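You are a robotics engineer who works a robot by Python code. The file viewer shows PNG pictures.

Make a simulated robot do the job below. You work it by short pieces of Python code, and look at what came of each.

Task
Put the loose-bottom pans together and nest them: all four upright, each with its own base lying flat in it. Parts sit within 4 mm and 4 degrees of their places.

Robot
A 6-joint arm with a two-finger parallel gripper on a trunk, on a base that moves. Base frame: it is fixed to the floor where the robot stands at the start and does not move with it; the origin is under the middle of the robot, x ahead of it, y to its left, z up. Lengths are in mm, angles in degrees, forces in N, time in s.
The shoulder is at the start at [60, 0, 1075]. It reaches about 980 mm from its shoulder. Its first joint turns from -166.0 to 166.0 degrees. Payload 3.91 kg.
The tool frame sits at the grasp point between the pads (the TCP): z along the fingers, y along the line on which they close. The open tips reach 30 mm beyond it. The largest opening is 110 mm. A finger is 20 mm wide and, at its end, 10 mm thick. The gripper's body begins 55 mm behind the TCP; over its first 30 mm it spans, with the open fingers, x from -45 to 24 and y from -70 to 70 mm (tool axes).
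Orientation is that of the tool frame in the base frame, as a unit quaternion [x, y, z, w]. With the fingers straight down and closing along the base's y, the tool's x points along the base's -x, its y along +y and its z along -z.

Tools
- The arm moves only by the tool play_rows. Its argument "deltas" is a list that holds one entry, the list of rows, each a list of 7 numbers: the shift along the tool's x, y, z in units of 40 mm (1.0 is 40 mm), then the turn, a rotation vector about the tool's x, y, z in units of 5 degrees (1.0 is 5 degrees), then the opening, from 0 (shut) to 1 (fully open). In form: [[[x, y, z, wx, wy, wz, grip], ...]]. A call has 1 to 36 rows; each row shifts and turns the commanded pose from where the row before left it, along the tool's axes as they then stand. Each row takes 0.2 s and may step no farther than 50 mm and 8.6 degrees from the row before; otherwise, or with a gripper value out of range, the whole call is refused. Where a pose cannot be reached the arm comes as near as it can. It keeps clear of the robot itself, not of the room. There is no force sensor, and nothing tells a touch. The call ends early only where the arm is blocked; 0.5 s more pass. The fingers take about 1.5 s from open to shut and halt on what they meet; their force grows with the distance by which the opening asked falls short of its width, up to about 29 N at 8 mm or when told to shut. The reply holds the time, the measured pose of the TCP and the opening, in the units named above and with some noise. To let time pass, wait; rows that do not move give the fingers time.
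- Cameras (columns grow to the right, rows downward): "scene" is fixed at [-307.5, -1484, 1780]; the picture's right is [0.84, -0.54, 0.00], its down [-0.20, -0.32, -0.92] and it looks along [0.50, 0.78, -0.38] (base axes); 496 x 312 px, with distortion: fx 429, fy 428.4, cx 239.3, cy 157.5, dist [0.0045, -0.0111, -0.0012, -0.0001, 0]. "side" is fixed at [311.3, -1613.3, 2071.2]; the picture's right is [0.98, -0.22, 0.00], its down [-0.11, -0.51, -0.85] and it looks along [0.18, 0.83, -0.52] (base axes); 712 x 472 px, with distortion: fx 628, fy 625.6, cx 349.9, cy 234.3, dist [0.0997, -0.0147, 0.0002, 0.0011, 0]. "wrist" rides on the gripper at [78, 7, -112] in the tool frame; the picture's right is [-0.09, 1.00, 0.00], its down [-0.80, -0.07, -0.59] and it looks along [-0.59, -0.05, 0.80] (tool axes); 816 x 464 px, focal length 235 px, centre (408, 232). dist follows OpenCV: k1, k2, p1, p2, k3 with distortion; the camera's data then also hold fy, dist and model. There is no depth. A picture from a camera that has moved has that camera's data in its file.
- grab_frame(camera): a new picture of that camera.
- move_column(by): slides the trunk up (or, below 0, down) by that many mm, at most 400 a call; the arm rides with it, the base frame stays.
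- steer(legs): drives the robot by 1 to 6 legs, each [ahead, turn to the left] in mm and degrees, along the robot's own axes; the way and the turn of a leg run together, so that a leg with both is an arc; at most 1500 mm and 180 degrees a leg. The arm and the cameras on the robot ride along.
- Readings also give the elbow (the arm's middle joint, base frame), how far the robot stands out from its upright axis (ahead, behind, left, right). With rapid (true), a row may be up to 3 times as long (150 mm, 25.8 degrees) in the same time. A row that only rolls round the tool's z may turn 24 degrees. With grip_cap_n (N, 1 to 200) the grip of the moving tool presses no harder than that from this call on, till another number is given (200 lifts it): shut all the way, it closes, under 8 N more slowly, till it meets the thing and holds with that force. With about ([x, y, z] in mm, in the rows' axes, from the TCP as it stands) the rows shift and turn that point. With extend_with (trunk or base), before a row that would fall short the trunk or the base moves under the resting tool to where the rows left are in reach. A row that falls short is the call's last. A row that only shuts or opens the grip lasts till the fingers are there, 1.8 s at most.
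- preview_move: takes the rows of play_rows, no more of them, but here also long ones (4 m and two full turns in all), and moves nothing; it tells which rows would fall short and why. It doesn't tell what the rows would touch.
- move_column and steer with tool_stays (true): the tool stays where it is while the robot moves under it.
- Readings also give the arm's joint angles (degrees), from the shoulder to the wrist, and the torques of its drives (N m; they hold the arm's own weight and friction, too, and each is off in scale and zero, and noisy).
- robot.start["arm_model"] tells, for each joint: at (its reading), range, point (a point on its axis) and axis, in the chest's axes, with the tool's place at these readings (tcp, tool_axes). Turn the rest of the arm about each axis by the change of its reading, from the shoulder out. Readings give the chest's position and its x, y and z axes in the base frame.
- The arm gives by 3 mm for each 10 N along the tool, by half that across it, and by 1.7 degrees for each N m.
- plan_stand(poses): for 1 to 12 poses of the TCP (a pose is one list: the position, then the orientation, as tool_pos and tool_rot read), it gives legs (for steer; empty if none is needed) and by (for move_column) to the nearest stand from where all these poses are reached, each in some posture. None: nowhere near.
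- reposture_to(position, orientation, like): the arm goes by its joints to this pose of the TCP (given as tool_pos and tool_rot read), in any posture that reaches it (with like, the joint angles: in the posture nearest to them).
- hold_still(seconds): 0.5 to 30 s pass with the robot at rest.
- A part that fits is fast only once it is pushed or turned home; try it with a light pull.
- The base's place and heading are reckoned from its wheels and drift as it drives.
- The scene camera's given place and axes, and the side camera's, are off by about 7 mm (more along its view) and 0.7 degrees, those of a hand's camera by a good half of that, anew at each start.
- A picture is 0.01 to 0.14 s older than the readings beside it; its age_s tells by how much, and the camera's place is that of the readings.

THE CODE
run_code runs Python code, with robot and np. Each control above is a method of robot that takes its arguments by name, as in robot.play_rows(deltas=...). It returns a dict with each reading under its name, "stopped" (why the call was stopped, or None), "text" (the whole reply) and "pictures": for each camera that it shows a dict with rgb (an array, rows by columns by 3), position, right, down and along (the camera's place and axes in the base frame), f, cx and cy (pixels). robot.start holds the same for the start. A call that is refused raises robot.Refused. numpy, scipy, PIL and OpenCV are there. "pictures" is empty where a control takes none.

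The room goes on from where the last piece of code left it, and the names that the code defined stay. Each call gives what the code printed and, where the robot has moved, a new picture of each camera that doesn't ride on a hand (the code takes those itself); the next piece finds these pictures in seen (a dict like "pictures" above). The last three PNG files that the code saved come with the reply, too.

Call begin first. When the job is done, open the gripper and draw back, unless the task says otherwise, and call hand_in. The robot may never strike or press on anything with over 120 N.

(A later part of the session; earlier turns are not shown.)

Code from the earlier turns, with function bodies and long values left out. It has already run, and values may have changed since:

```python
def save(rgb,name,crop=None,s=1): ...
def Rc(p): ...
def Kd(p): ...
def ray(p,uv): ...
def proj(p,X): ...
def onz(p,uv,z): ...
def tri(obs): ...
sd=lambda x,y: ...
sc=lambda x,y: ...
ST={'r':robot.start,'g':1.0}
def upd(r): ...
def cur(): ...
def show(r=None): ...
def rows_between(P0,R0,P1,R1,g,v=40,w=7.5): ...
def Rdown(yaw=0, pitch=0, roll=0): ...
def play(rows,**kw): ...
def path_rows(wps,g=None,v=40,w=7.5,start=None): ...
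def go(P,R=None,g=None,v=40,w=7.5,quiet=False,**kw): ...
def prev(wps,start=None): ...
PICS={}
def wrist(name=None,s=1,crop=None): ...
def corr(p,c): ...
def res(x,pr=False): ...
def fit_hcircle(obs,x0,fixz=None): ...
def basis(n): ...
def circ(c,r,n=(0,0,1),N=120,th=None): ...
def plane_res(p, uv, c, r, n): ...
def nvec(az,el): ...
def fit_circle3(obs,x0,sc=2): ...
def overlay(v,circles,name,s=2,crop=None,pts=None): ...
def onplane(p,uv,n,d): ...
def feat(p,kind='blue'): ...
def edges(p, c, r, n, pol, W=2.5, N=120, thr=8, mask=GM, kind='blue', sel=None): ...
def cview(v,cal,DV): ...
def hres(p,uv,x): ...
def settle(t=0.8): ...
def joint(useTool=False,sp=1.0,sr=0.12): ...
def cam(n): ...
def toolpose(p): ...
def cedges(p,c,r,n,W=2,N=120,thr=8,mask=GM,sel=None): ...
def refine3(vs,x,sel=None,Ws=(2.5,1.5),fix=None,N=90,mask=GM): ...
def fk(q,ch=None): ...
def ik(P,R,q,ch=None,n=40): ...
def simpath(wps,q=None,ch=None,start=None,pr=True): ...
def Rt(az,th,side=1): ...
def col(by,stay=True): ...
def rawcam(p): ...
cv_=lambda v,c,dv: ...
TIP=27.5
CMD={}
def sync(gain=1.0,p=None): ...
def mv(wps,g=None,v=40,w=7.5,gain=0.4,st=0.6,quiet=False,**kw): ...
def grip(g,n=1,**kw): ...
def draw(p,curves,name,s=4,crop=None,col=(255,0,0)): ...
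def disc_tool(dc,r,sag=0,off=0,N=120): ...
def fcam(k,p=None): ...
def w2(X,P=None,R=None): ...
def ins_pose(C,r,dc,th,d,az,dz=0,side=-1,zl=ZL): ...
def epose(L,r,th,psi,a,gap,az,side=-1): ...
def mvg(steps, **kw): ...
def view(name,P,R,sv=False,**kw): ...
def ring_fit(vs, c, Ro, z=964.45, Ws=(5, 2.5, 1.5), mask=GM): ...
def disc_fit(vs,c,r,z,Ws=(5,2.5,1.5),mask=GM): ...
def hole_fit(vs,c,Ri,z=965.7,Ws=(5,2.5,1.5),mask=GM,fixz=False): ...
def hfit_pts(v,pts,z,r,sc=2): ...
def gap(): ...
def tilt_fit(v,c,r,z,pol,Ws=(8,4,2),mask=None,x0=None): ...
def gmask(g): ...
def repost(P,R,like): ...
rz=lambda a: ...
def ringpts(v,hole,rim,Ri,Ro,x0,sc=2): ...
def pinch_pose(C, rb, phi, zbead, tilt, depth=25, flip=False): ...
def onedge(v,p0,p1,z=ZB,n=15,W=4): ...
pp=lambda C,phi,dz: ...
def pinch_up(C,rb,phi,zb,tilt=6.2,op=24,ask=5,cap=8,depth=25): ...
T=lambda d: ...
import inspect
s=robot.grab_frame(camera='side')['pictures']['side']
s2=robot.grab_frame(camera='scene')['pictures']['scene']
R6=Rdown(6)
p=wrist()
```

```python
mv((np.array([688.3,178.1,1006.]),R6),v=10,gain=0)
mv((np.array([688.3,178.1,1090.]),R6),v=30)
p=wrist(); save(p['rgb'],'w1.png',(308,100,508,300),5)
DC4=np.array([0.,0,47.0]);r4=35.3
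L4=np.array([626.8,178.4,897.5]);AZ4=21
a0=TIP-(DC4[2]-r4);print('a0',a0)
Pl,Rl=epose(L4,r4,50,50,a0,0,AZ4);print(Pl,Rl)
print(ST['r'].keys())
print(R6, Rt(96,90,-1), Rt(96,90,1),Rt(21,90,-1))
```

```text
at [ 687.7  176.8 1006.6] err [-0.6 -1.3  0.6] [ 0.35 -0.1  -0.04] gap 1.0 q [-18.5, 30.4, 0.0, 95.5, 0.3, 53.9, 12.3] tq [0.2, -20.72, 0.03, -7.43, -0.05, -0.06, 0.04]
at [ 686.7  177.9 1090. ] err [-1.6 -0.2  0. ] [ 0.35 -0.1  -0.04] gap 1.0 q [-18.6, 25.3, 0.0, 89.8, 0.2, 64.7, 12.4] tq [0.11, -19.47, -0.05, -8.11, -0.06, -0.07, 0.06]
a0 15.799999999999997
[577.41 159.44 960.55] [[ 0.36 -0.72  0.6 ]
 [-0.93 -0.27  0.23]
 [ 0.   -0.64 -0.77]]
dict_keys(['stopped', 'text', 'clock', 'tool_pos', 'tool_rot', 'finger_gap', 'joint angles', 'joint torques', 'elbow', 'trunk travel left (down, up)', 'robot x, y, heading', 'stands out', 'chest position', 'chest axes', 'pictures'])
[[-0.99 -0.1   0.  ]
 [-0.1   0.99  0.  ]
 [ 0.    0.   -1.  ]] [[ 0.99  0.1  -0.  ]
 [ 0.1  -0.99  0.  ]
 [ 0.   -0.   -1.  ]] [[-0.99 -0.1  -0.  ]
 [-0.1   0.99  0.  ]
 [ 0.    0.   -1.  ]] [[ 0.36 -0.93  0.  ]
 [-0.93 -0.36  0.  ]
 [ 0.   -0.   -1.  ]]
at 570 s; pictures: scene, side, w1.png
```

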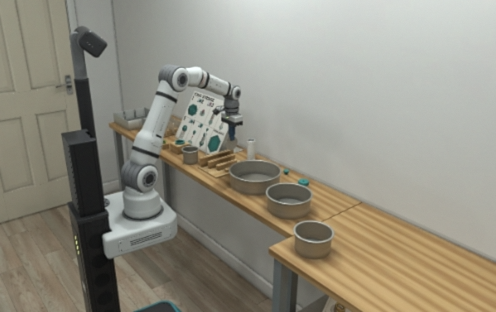

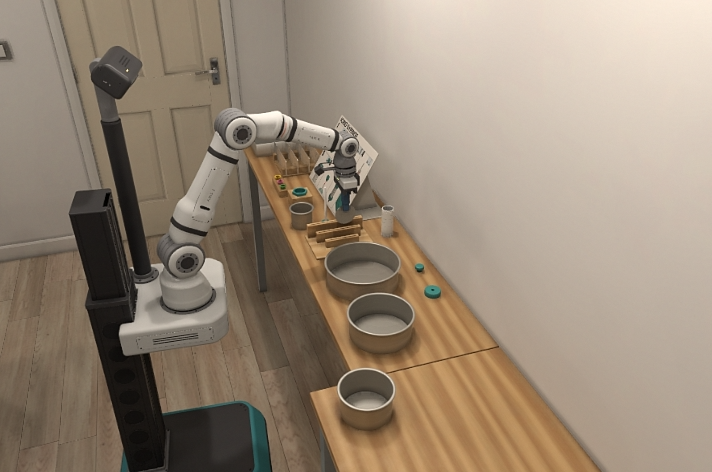

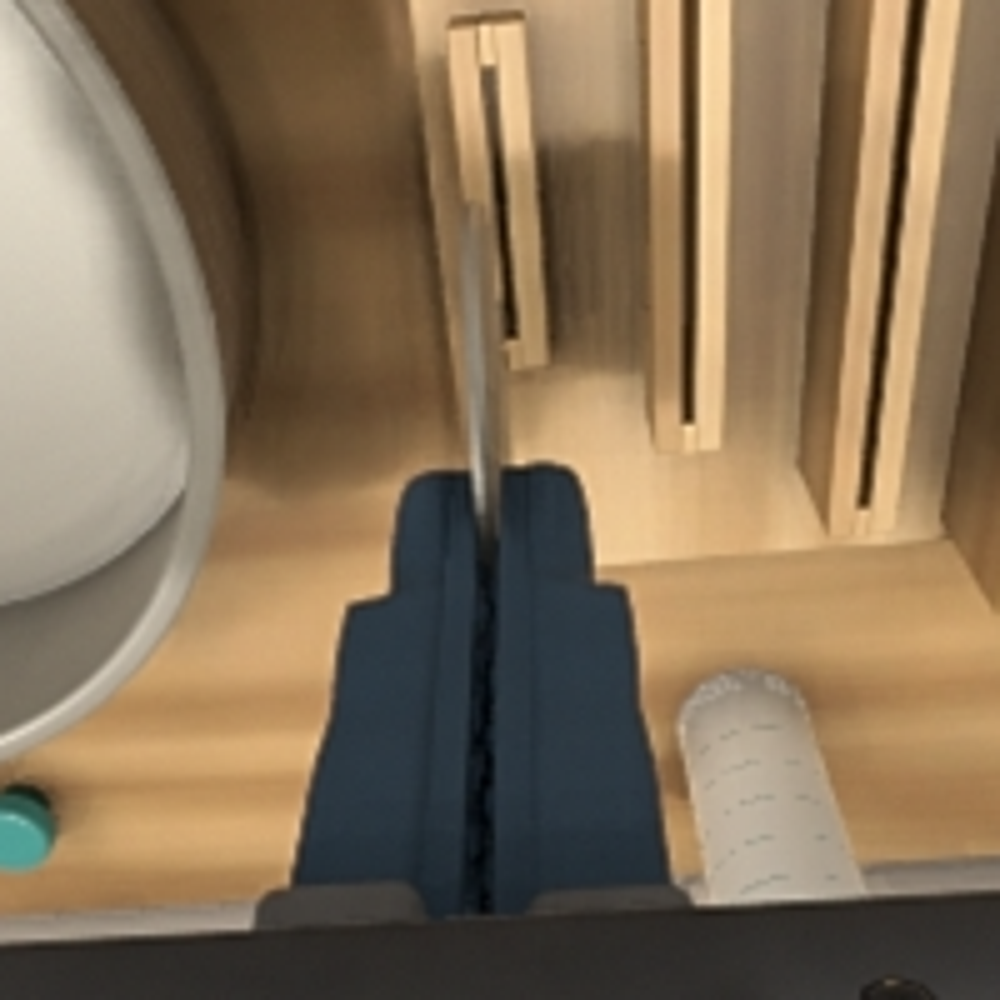

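```python
print(ST['r']['chest position'],ST['r']['trunk travel left (down, up)'])
W1=(np.array([610.,170,1090]),Rt(AZ4,90,-1))
W2=(np.array([590.,164,1060]),Rt(AZ4,68,-1))
W3=(Pl+[0,0,40],Rl)
W4=(Pl,Rl)
W5=epose(L4,r4,4,50,4,20,AZ4)
print(W5[0])
simpath([W1,W2,W3,W4,W5])
```

```text
[99.7, -0.0, 1073.3] [-497.0, 113.0]
[554.1  150.49 926.85]
[ 610.  170. 1090.] q [-21.  15.   0. 105.   0.  60. -90.] maxstep 4.0 err 0.0 min|q6| 60  elbow [ 293.   50. 1449.]
[ 590.  164. 1060.] q [-21.   6.   0. 125.   0.  27. -90.] maxstep 6.9 err 0.0 min|q6| 27  elbow [ 236.   29. 1467.]
[ 577.  159. 1001.] q [-21.   9.   0. 142.  -1. -11. -90.] maxstep 10.0 err 0.0 min|q6| 1  elbow [ 255.   36. 1462.]
[577. 159. 961.] q [-21.  16.   0. 143.  -0. -19. -90.] maxstep 3.9 err 0.0 min|q6| 15  elbow [ 295.   52. 1448.]
[554. 150. 927.] q [-21.  20.   0. 147.  -0. -27. -90.] maxstep 4.5 err 0.0 min|q6| 23 LIMIT elbow [ 321.   61. 1436.]
at 570 s; pictures: none, as the robot has not moved
```

```python
mv([W1,W2],v=50)
col(-250);settle();sync(1.0)
print(cur(),ST['r']['chest position'],gap())
simpath([W3,W4,W5])
```

```text
at [ 590.1  163.1 1060.7] err [ 0.1 -0.9  0.7] [-0.02  0.1   0.33] gap 1.0 q [-20.7, 6.2, 0.0, 125.0, 0.7, 26.9, -91.0] tq [0.32, -11.83, -0.06, -7.7, -0.09, -0.48, 0.04]
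column [100.1, -0.1, 823.8] None
t 578.5 pos [ 588.4  164.1 1060.2] x [0.364, -0.932, -0.0] z [0.347, 0.136, -0.928] gap 1.0 q [-20.7, -3.7, 0.0, 95.6, 0.3, 66.1, -90.6] stop None
(array([ 590.2,  163.1, 1060.5]), array([[ 0.36, -0.86,  0.35],
       [-0.93, -0.34,  0.14],
       [-0.  , -0.37, -0.93]])) [100.2, -0.1, 823.9] 1.0
[ 577.  159. 1001.] q [-21. -13.   0. 119.   0.  34. -90.] maxstep 8.1 err 0.0 min|q6| 34  elbow [ 112.  -18. 1223.]
[577. 159. 961.] q [-21. -11.   0. 124.   0.  28. -90.] maxstep 3.3 err 0.0 min|q6| 28  elbow [ 121.  -15. 1224.]
[554. 150. 927.] q [-21. -13.   0. 131.   0.  22. -90.] maxstep 3.6 err 0.0 min|q6| 22  elbow [ 109.  -20. 1222.]
at 579 s; pictures: scene, side
```

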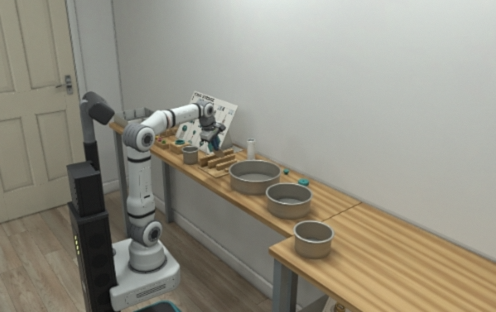

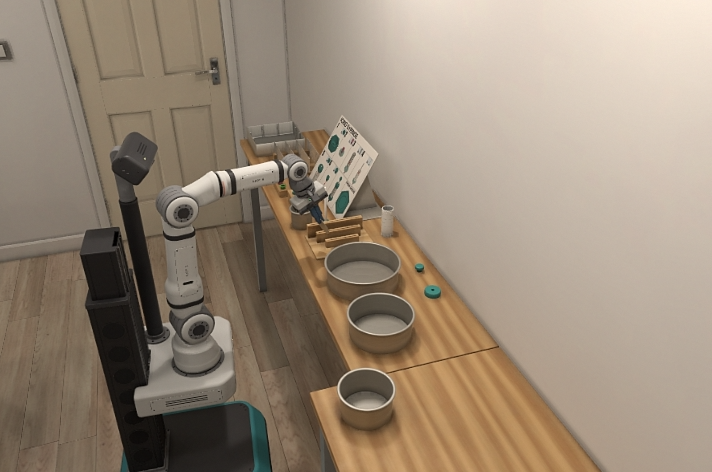

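```python
mv([W3],v=30)
mv((Pl+[0,0,6],Rl),v=15)
p=wrist('d4a')
P,R=toolpose(p)[:2] if isinstance(toolpose(p),tuple) else (None,None)
K=np.array([581.8,150.8,897.5]);e1=np.array([0.994,0.108,0]);e2=np.array([-0.108,0.994,0])
board=np.array([K+e2*t for t in np.linspace(120,0,30)]+[K+e1*t for t in np.linspace(0,120,30)])
Cd=np.array([593.8,165.7,897.5])
dw=P+disc_tool(DC4,r4)@R.T
print(dw[:,2].min())
draw(p,[board,circ(Cd,r4),dw],'o.png',4,(280,60,560,300))
save(p['rgb'],'w.png',None,2)
```

```text
at [576.  159.9 999.7] err [-1.41  0.46 -0.85] [-0.13 -0.12 -0.34] gap 1.0 q [-21.1, -12.7, 0.0, 118.8, -0.5, 34.0, -89.3] tq [0.25, -5.8, 0.03, -9.47, -0.11, -0.81, 0.04]
at [576.7 159.  966.6] err [-0.71 -0.44  0.05] [-0.19  0.05 -0.26] gap 1.0 q [-21.1, -11.5, 0.0, 123.0, -0.6, 28.6, -89.2] tq [0.26, -6.73, 0.07, -9.14, -0.1, -0.84, 0.05]
903.3434378091193
at 582 s; pictures: scene, side, d4a.png, o.png, w.png
```

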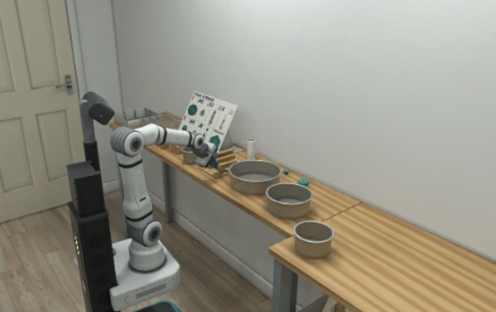

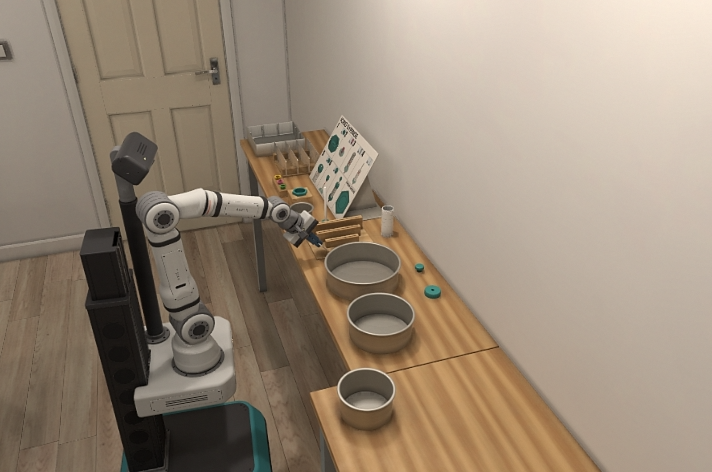

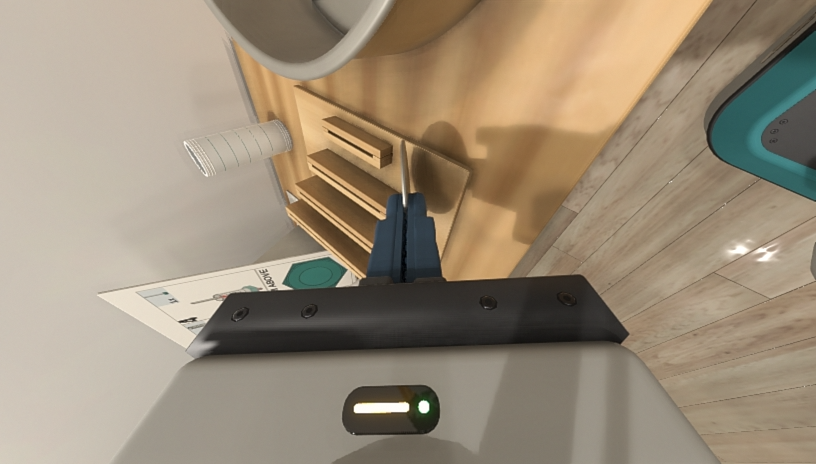

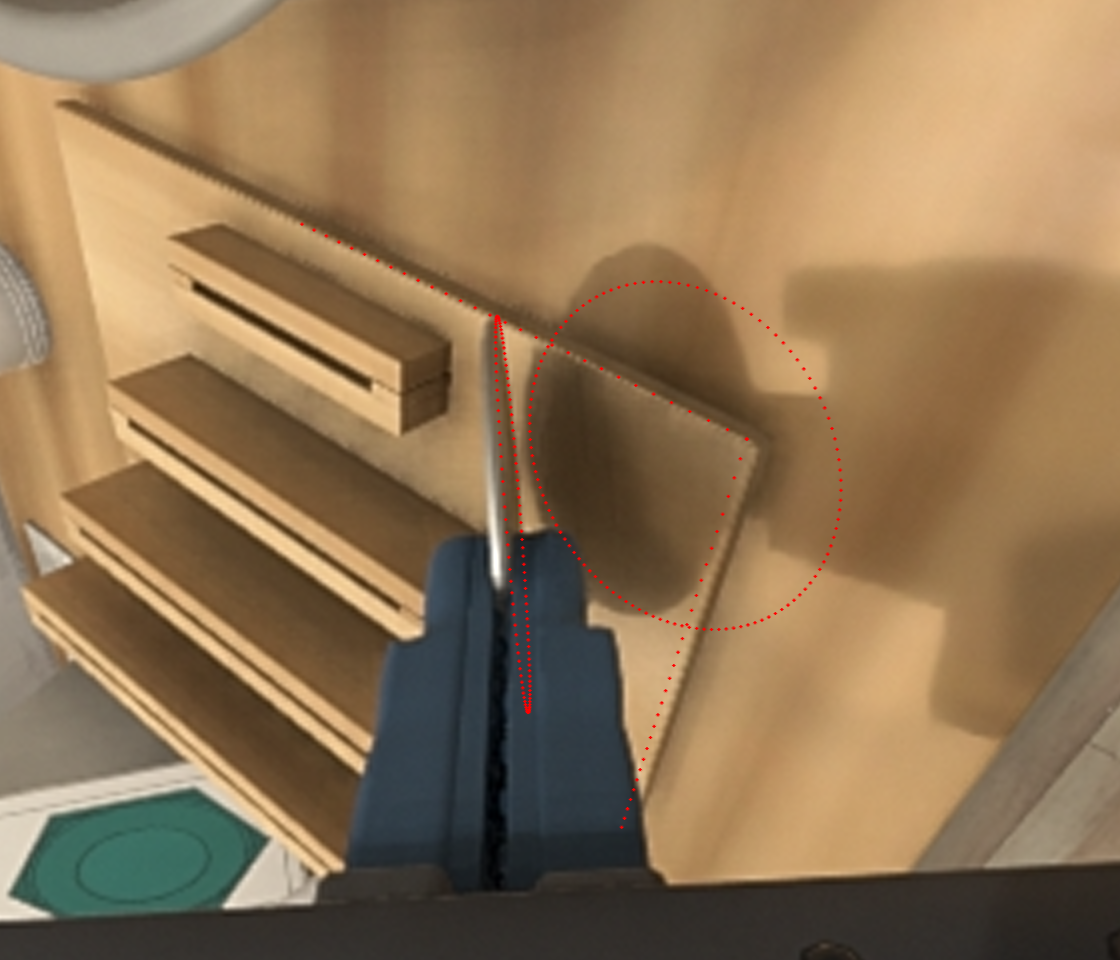

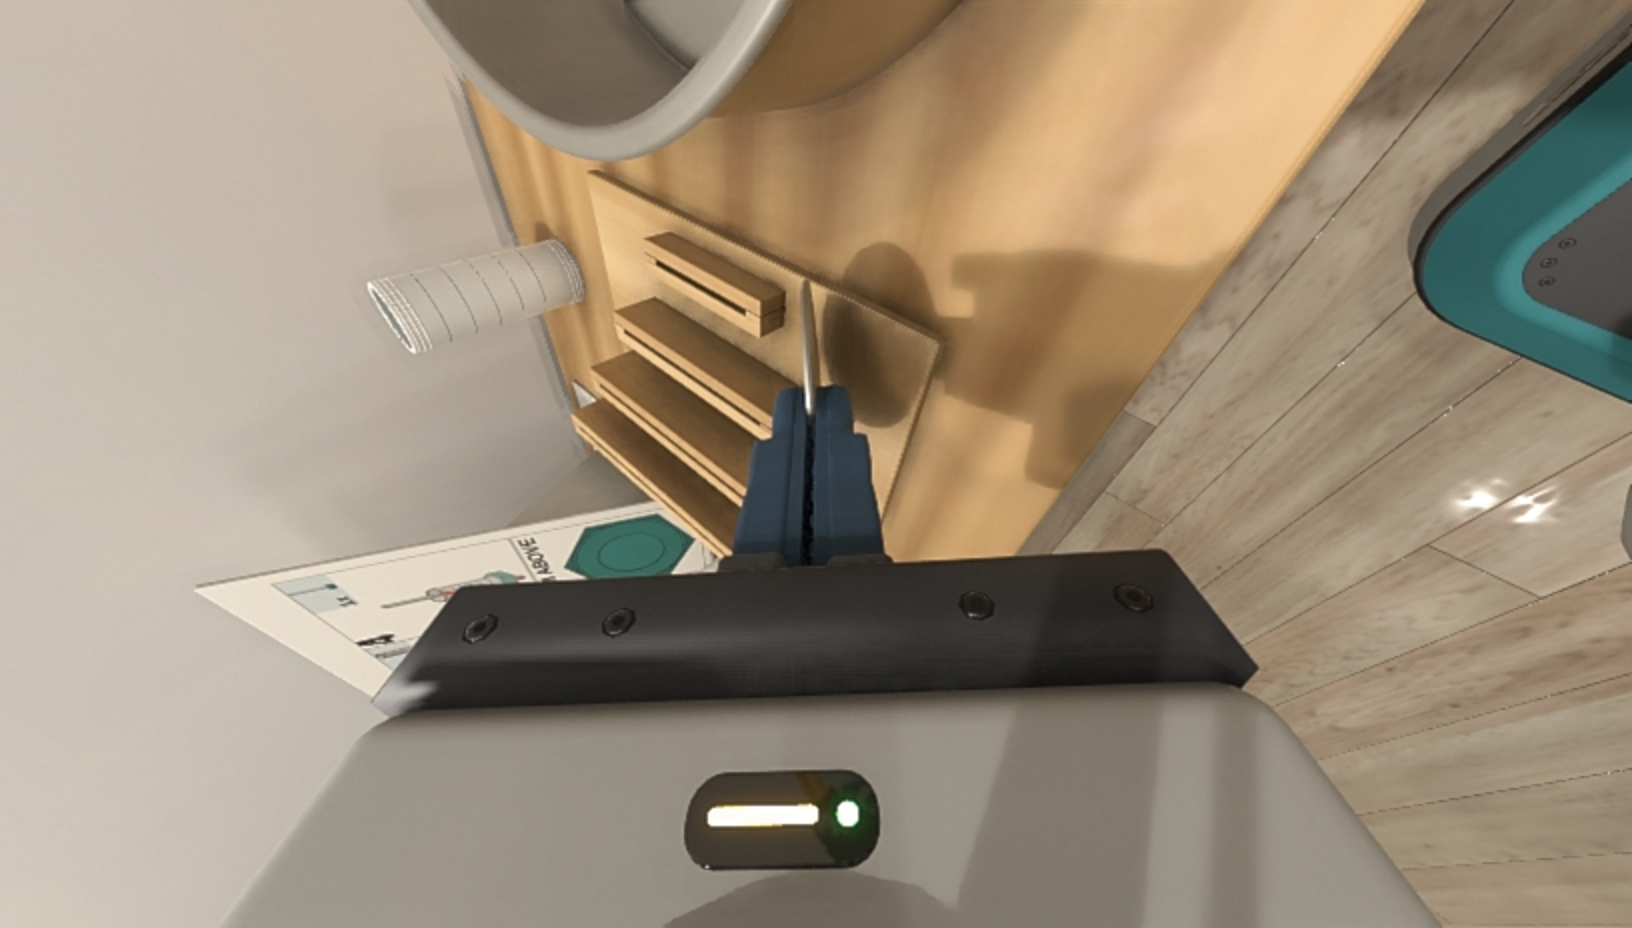

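```python
PICS['d4a']=p
draw(cam('d4a'),[board,circ(Cd,r4),dw],'o.png',4,(280,60,560,300))
```

```text
at 582 s; pictures: o.png
```

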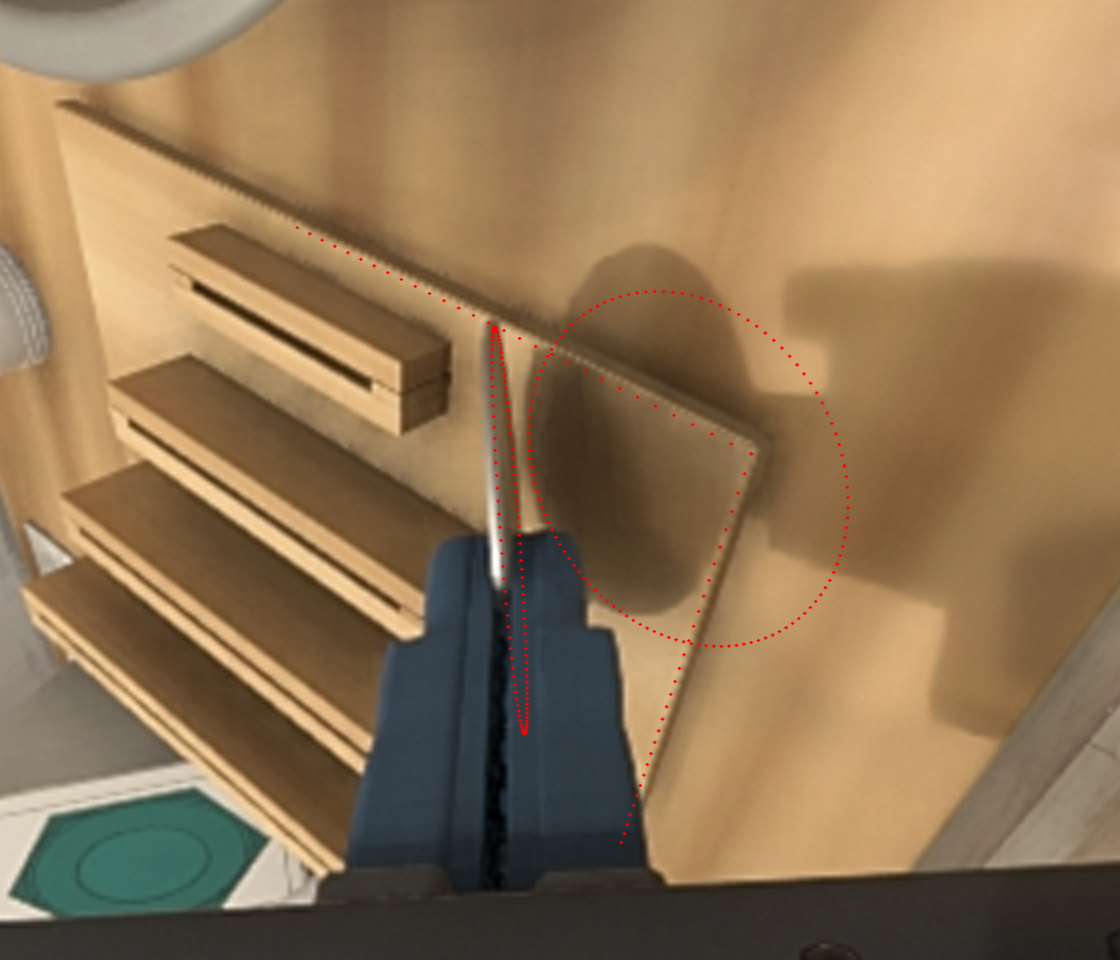

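```python
mv((Pl+[0,0,1.0],Rl),v=5,gain=0)
mvg([(epose(L4,r4,50,50,a0,9,AZ4),9)],v=5)
wrist('d4b',4,(280,60,560,300))
mvg([(epose(L4,r4,42,50,14,14,AZ4),14),(epose(L4,r4,33,50,12,20,AZ4),20),(epose(L4,r4,24,50,10,20,AZ4),20)],v=8)
wrist('d4c',4,(280,60,560,300));
```

```text
at [576.6 159.3 961. ] err [-0.81 -0.14 -0.55] [-0.13 -0.12 -0.34] gap 1.0 q [-21.1, -11.4, 0.0, 123.7, -0.6, 27.6, -89.2] tq [0.14, -5.57, 0.02, -7.79, -0.06, -0.5, 0.0]
at [579.9 163.1 963.1] err [-0.73  2.42 -0.34] gap 9.9 tq [0.24, -7.04, 0.09, -8.93, -0.1, -0.89, 0.04] None
at [562.5 154.7 944.5] err [-0.74  0.7  -1.55] gap 19.7 tq [0.2, -5.7, 0.02, -8.92, -0.1, -0.84, 0.06] None
at 587 s; pictures: scene, side, d4b.png, d4c.png
```

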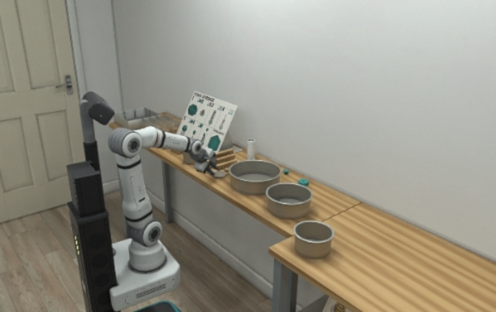

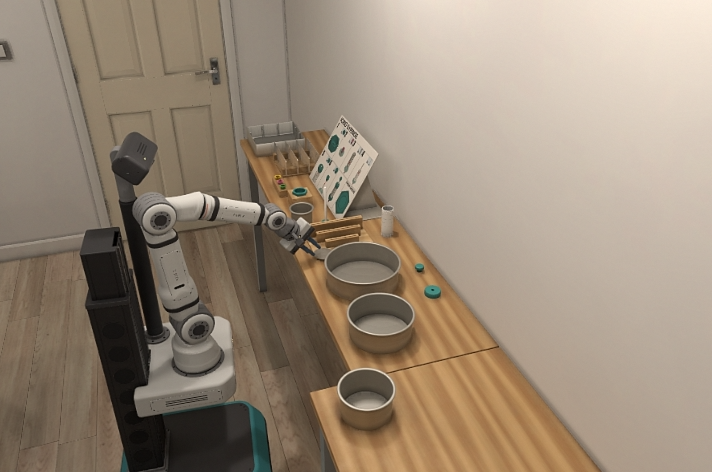

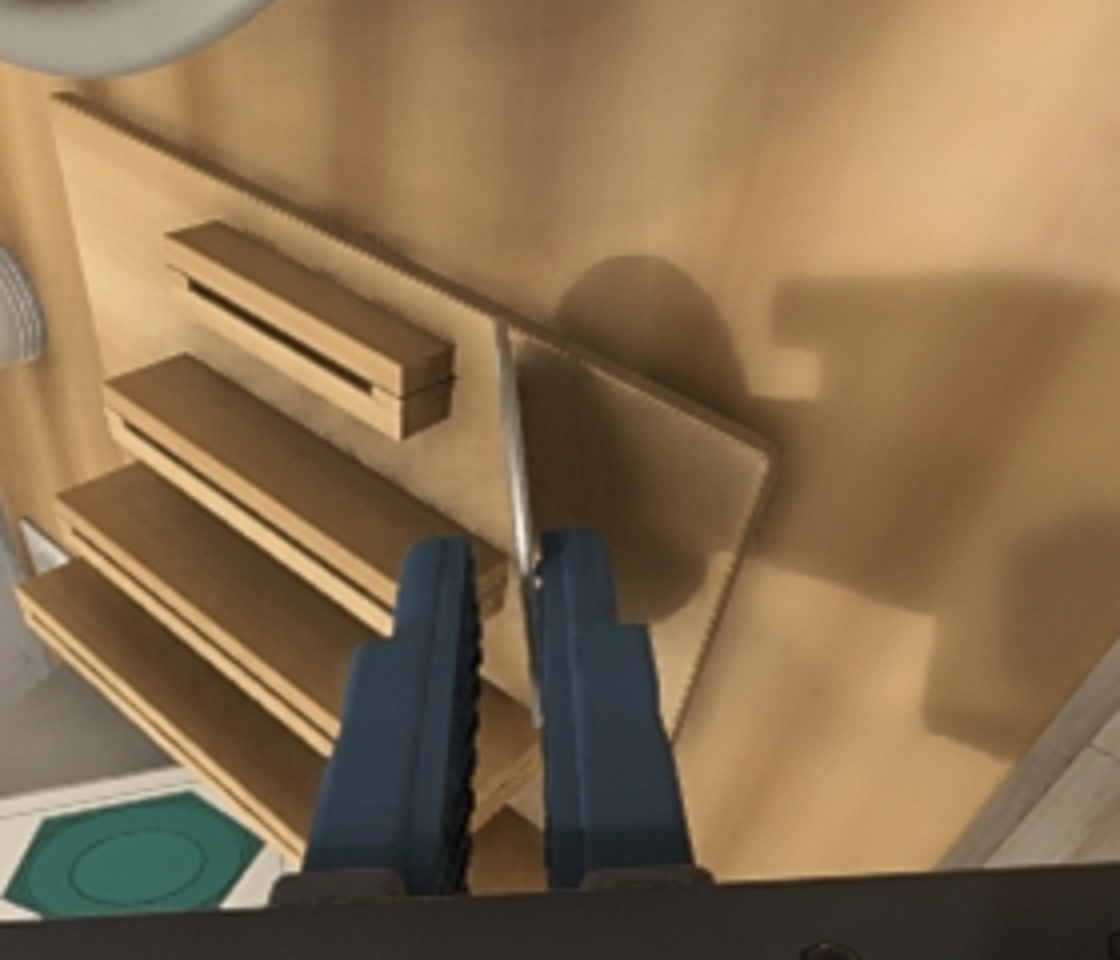

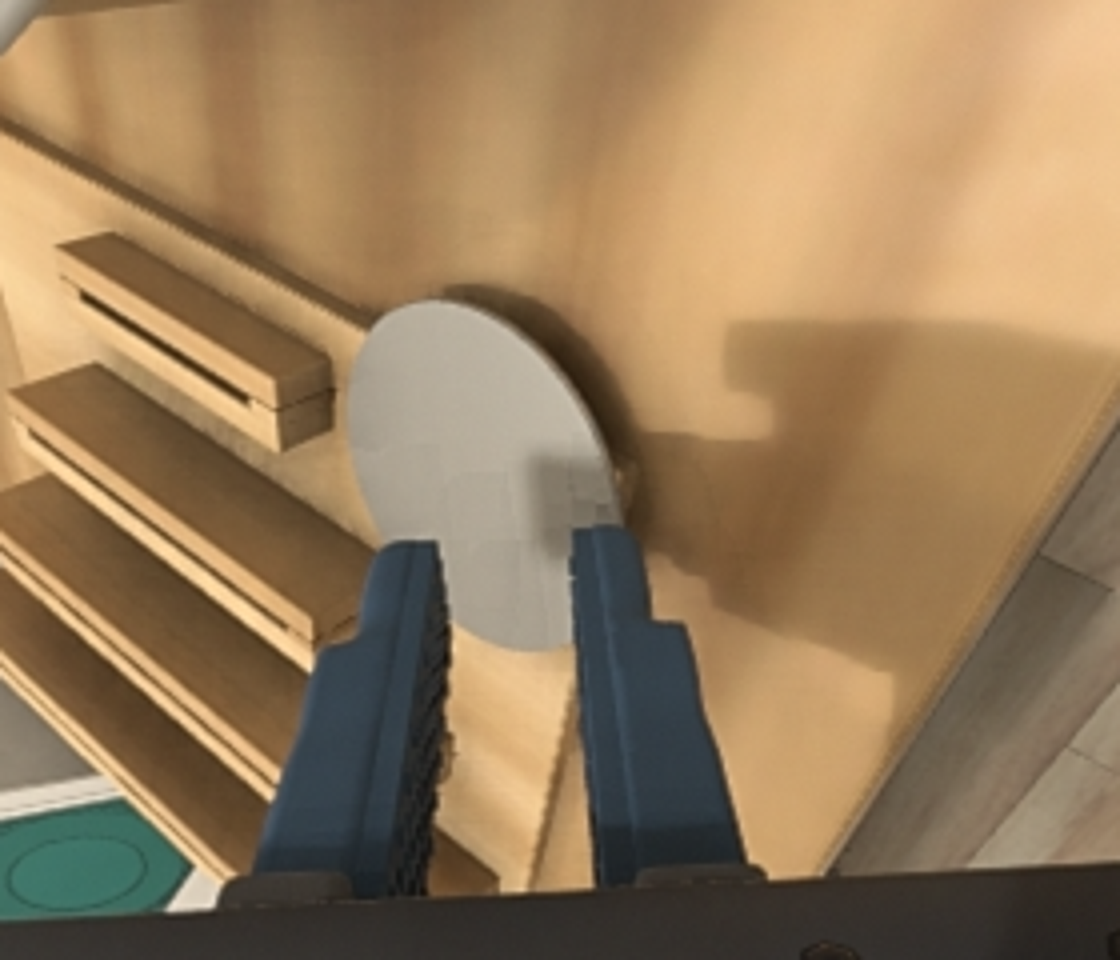

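```python
P0=CMD['P'].copy()
mv((P0-25*Rl[:,2],Rl),v=15)
wrist('d4d')
view('d4e',np.array([590.,160,1000]),Rt(AZ4,75,-1),g=60/110)
x,e,n=disc_fit(['d4e'],(607,171),r4,898.5,Ws=(12,6,3,1.5),mask=gmask(60));print(x,e,n)
overlay('d4e',[(x[:3],r4,(np.radians(x[3]),np.radians(x[4]),1))],'o.png',3,(250,50,600,320),pts=board)
overlay('d4c',[(x[:3],r4,(np.radians(x[3]),np.radians(x[4]),1))],'o2.png',3,(250,50,600,320),pts=board)
```

```text
at [549.6 148.2 963.5] err [ 1.36 -0.04 -1.7 ] [-0.11 -0.15  0.11] gap 19.7 q [-20.8, -16.0, 0.0, 127.1, 0.5, 28.8, -90.8] tq [0.21, -4.47, -0.04, -9.09, -0.1, -0.85, 0.03]
[609.27 170.84 901.24  -0.86  -1.1 ] 0.10621413390247893 88
at 590 s; pictures: scene, side, d4d.png, o.png, o2.png
```

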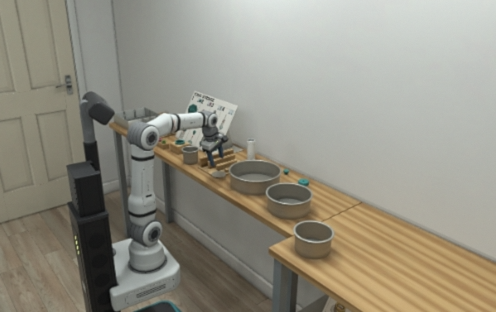

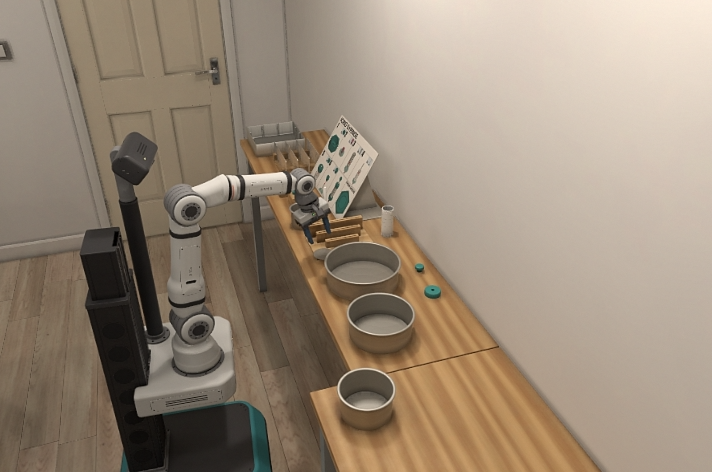

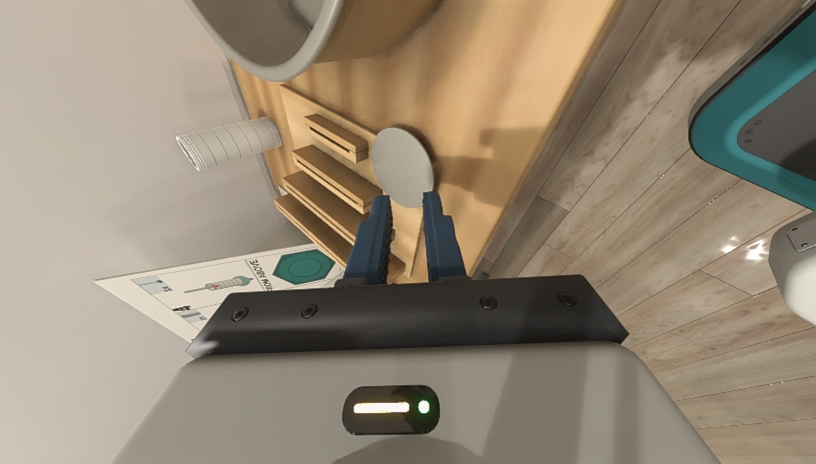

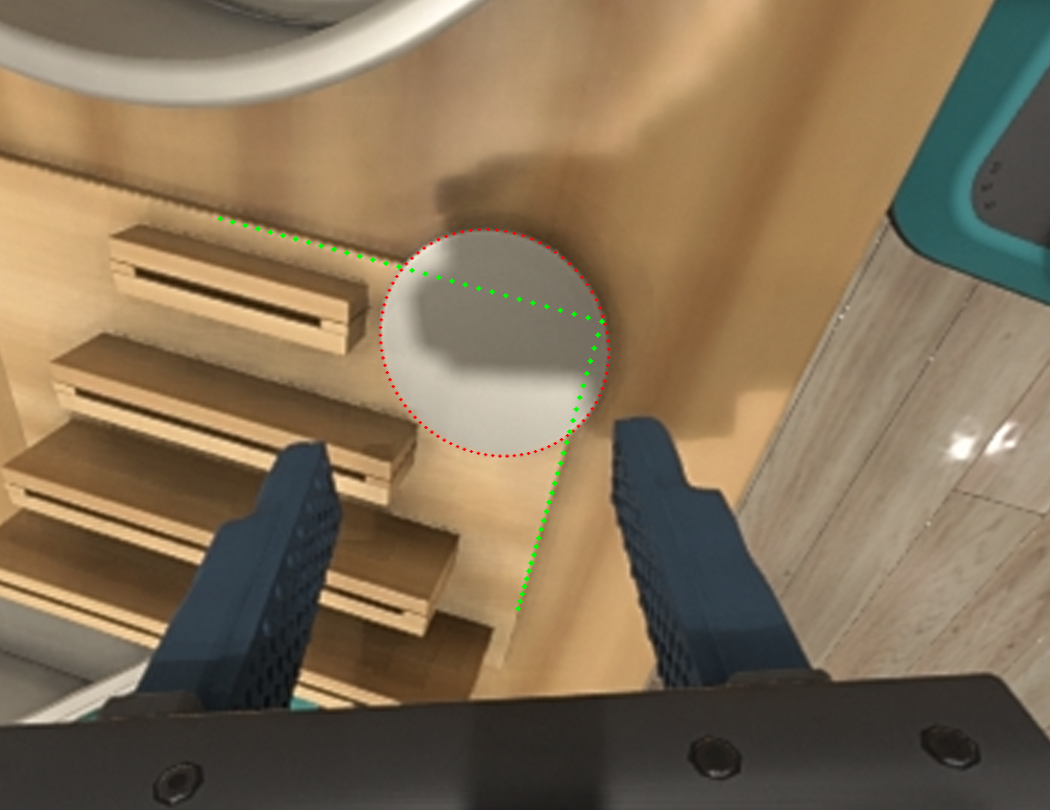

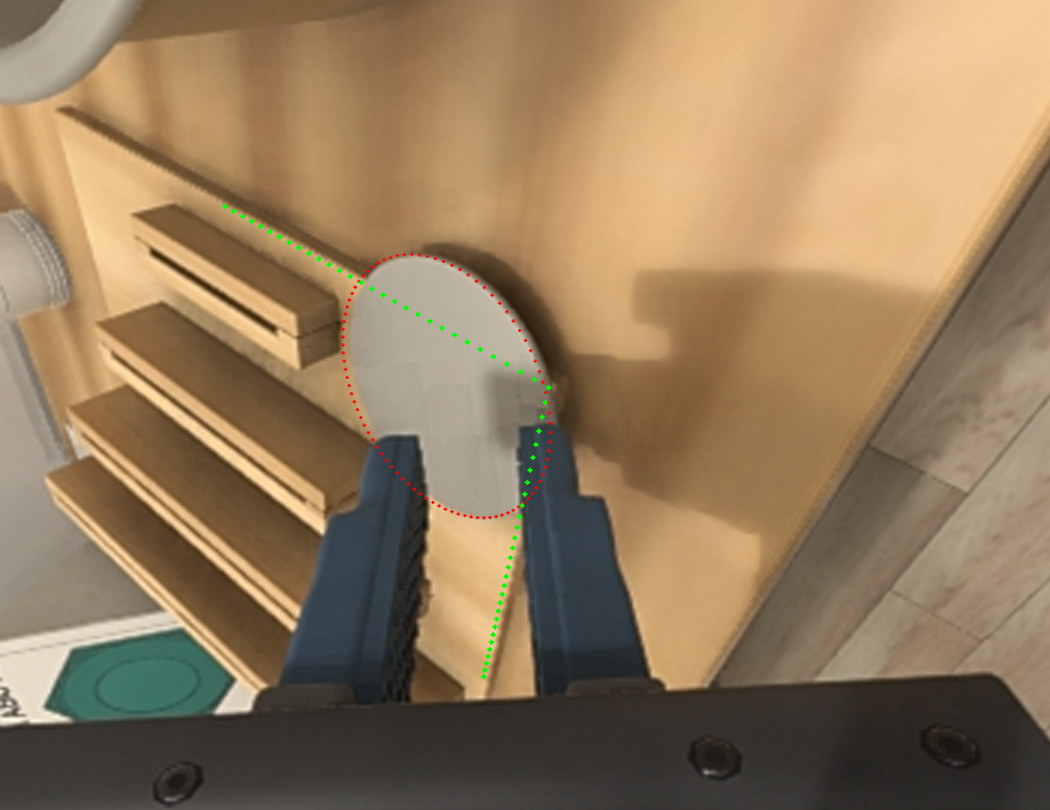

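```python
R51=Rdown(51)
view('d4f',np.array([605.,168,985]),R51,g=90/110)
view('d4g',np.array([620.,185,975]),Rdown(30),g=90/110)
for vs in (['d4f'],['d4g'],['d4f','d4g']):
    print(disc_fit(vs,(610,171),r4,899,Ws=(6,3,1.5),mask=gmask(90)))
print(disc_fit(['d4e','d4f','d4g'],(610,171),r4,899,Ws=(6,3,1.5),mask=gmask(90)|gmask(60)))
x=disc_fit(['d4f','d4g'],(610,171),r4,899,Ws=(6,3,1.5),mask=gmask(90))[0]
overlay('d4f',[(x[:3],r4,(np.radians(x[3]),np.radians(x[4]),1))],'o.png',3,(250,50,600,320),pts=board)
overlay('d4g',[(x[:3],r4,(np.radians(x[3]),np.radians(x[4]),1))],'o2.png',3,(250,50,600,320),pts=board)
```

```text
(array([608.65, 169.99, 901.19,  -0.26,  -0.08]), np.float64(0.09025013323680912), 68)
(array([608.15, 170.79, 899.93,  -1.49,  -0.69]), np.float64(0.10588644795857112), 73)
(array([608.64, 170.59, 899.34,  -1.56,  -1.28]), np.float64(0.2879700920590552), 141)
(array([608.68, 170.67, 900.18,  -1.11,  -1.03]), np.float64(0.5107340671372546), 227)
at 595 s; pictures: scene, side, o.png, o2.png
```

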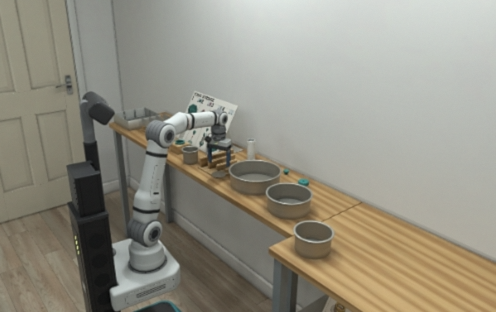

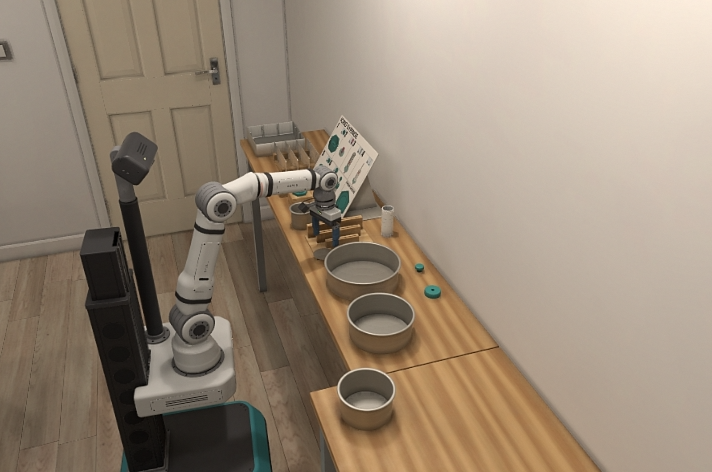

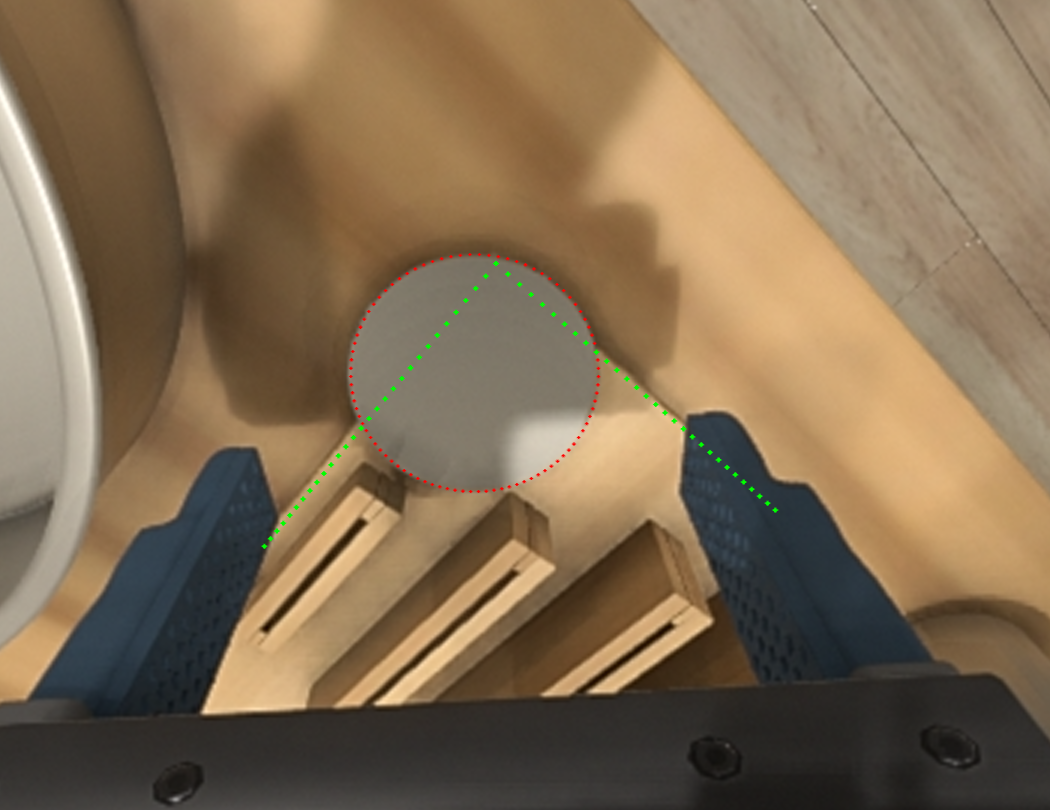

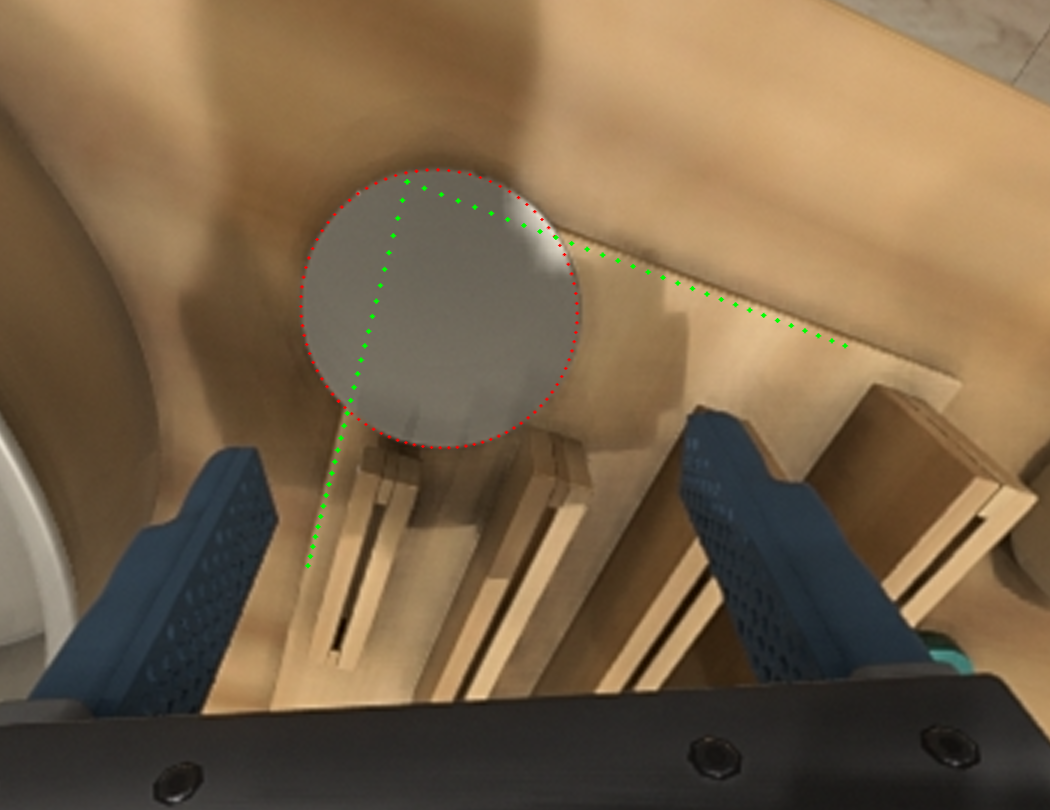

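```python
A=np.array([608.6,170.6])+[1.5,2]
mv((np.r_[A,950],R51),g=0)
mv((np.r_[A,932],R51),v=15)
wrist('d4h',4,(280,60,560,300))
mv((np.r_[A,925.7],R51),v=4,gain=0)
mv((np.r_[A+[-7,-2.4],925.7],R51),v=5,gain=0)
wrist('d4i',4,(280,60,560,300))
for v in ['d4h','d4i']: print(disc_fit([v],(606,170),r4,899.7,Ws=(8,4,1.5),mask=gmask(0)))
```

```text
at [609.7 173.1 950.4] err [-0.4  0.5  0.4] [0.16 0.2  0.18] gap 33.4 q [-20.9, 11.2, 0.0, 93.0, 0.2, 76.0, -30.2] tq [0.71, -15.47, 0.1, -8.27, 0.0, -0.11, 0.09]
at [608.2 172.3 933.2] err [-1.9 -0.3  1.2] [-0.1  -0.05  0.08] gap 0.0 q [-21.0, 11.4, 0.0, 95.5, -0.1, 73.0, -30.0] tq [0.11, -15.13, 0.02, -8.36, -0.09, -0.06, 0.04]
at [609.3 173.2 930.5] err [-0.8  0.6  4.8] [-0.05 -0.15  0.08] gap 0.0 q [-21.0, 11.7, 0.0, 95.5, -0.1, 72.6, -30.0] tq [0.23, -10.44, -0.02, -5.14, -0.07, -0.06, 0.05]
at [604.9 171.  930.9] err [1.8 0.8 5.2] [-0.01 -0.51  0.08] gap 0.0 q [-21.0, 10.7, 0.0, 96.8, -0.1, 72.1, -30.0] tq [-0.26, -10.12, 0.0, -3.72, 0.02, 0.71, 0.05]
(array([607.24, 170.52, 901.48,  -1.26,  -0.88]), np.float64(0.11834993059743246), 50)
(array([602.63, 168.79, 900.73,  -1.  ,  -1.23]), np.float64(0.18335920500941236), 55)
at 601 s; pictures: scene, side, d4h.png, d4i.png
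```

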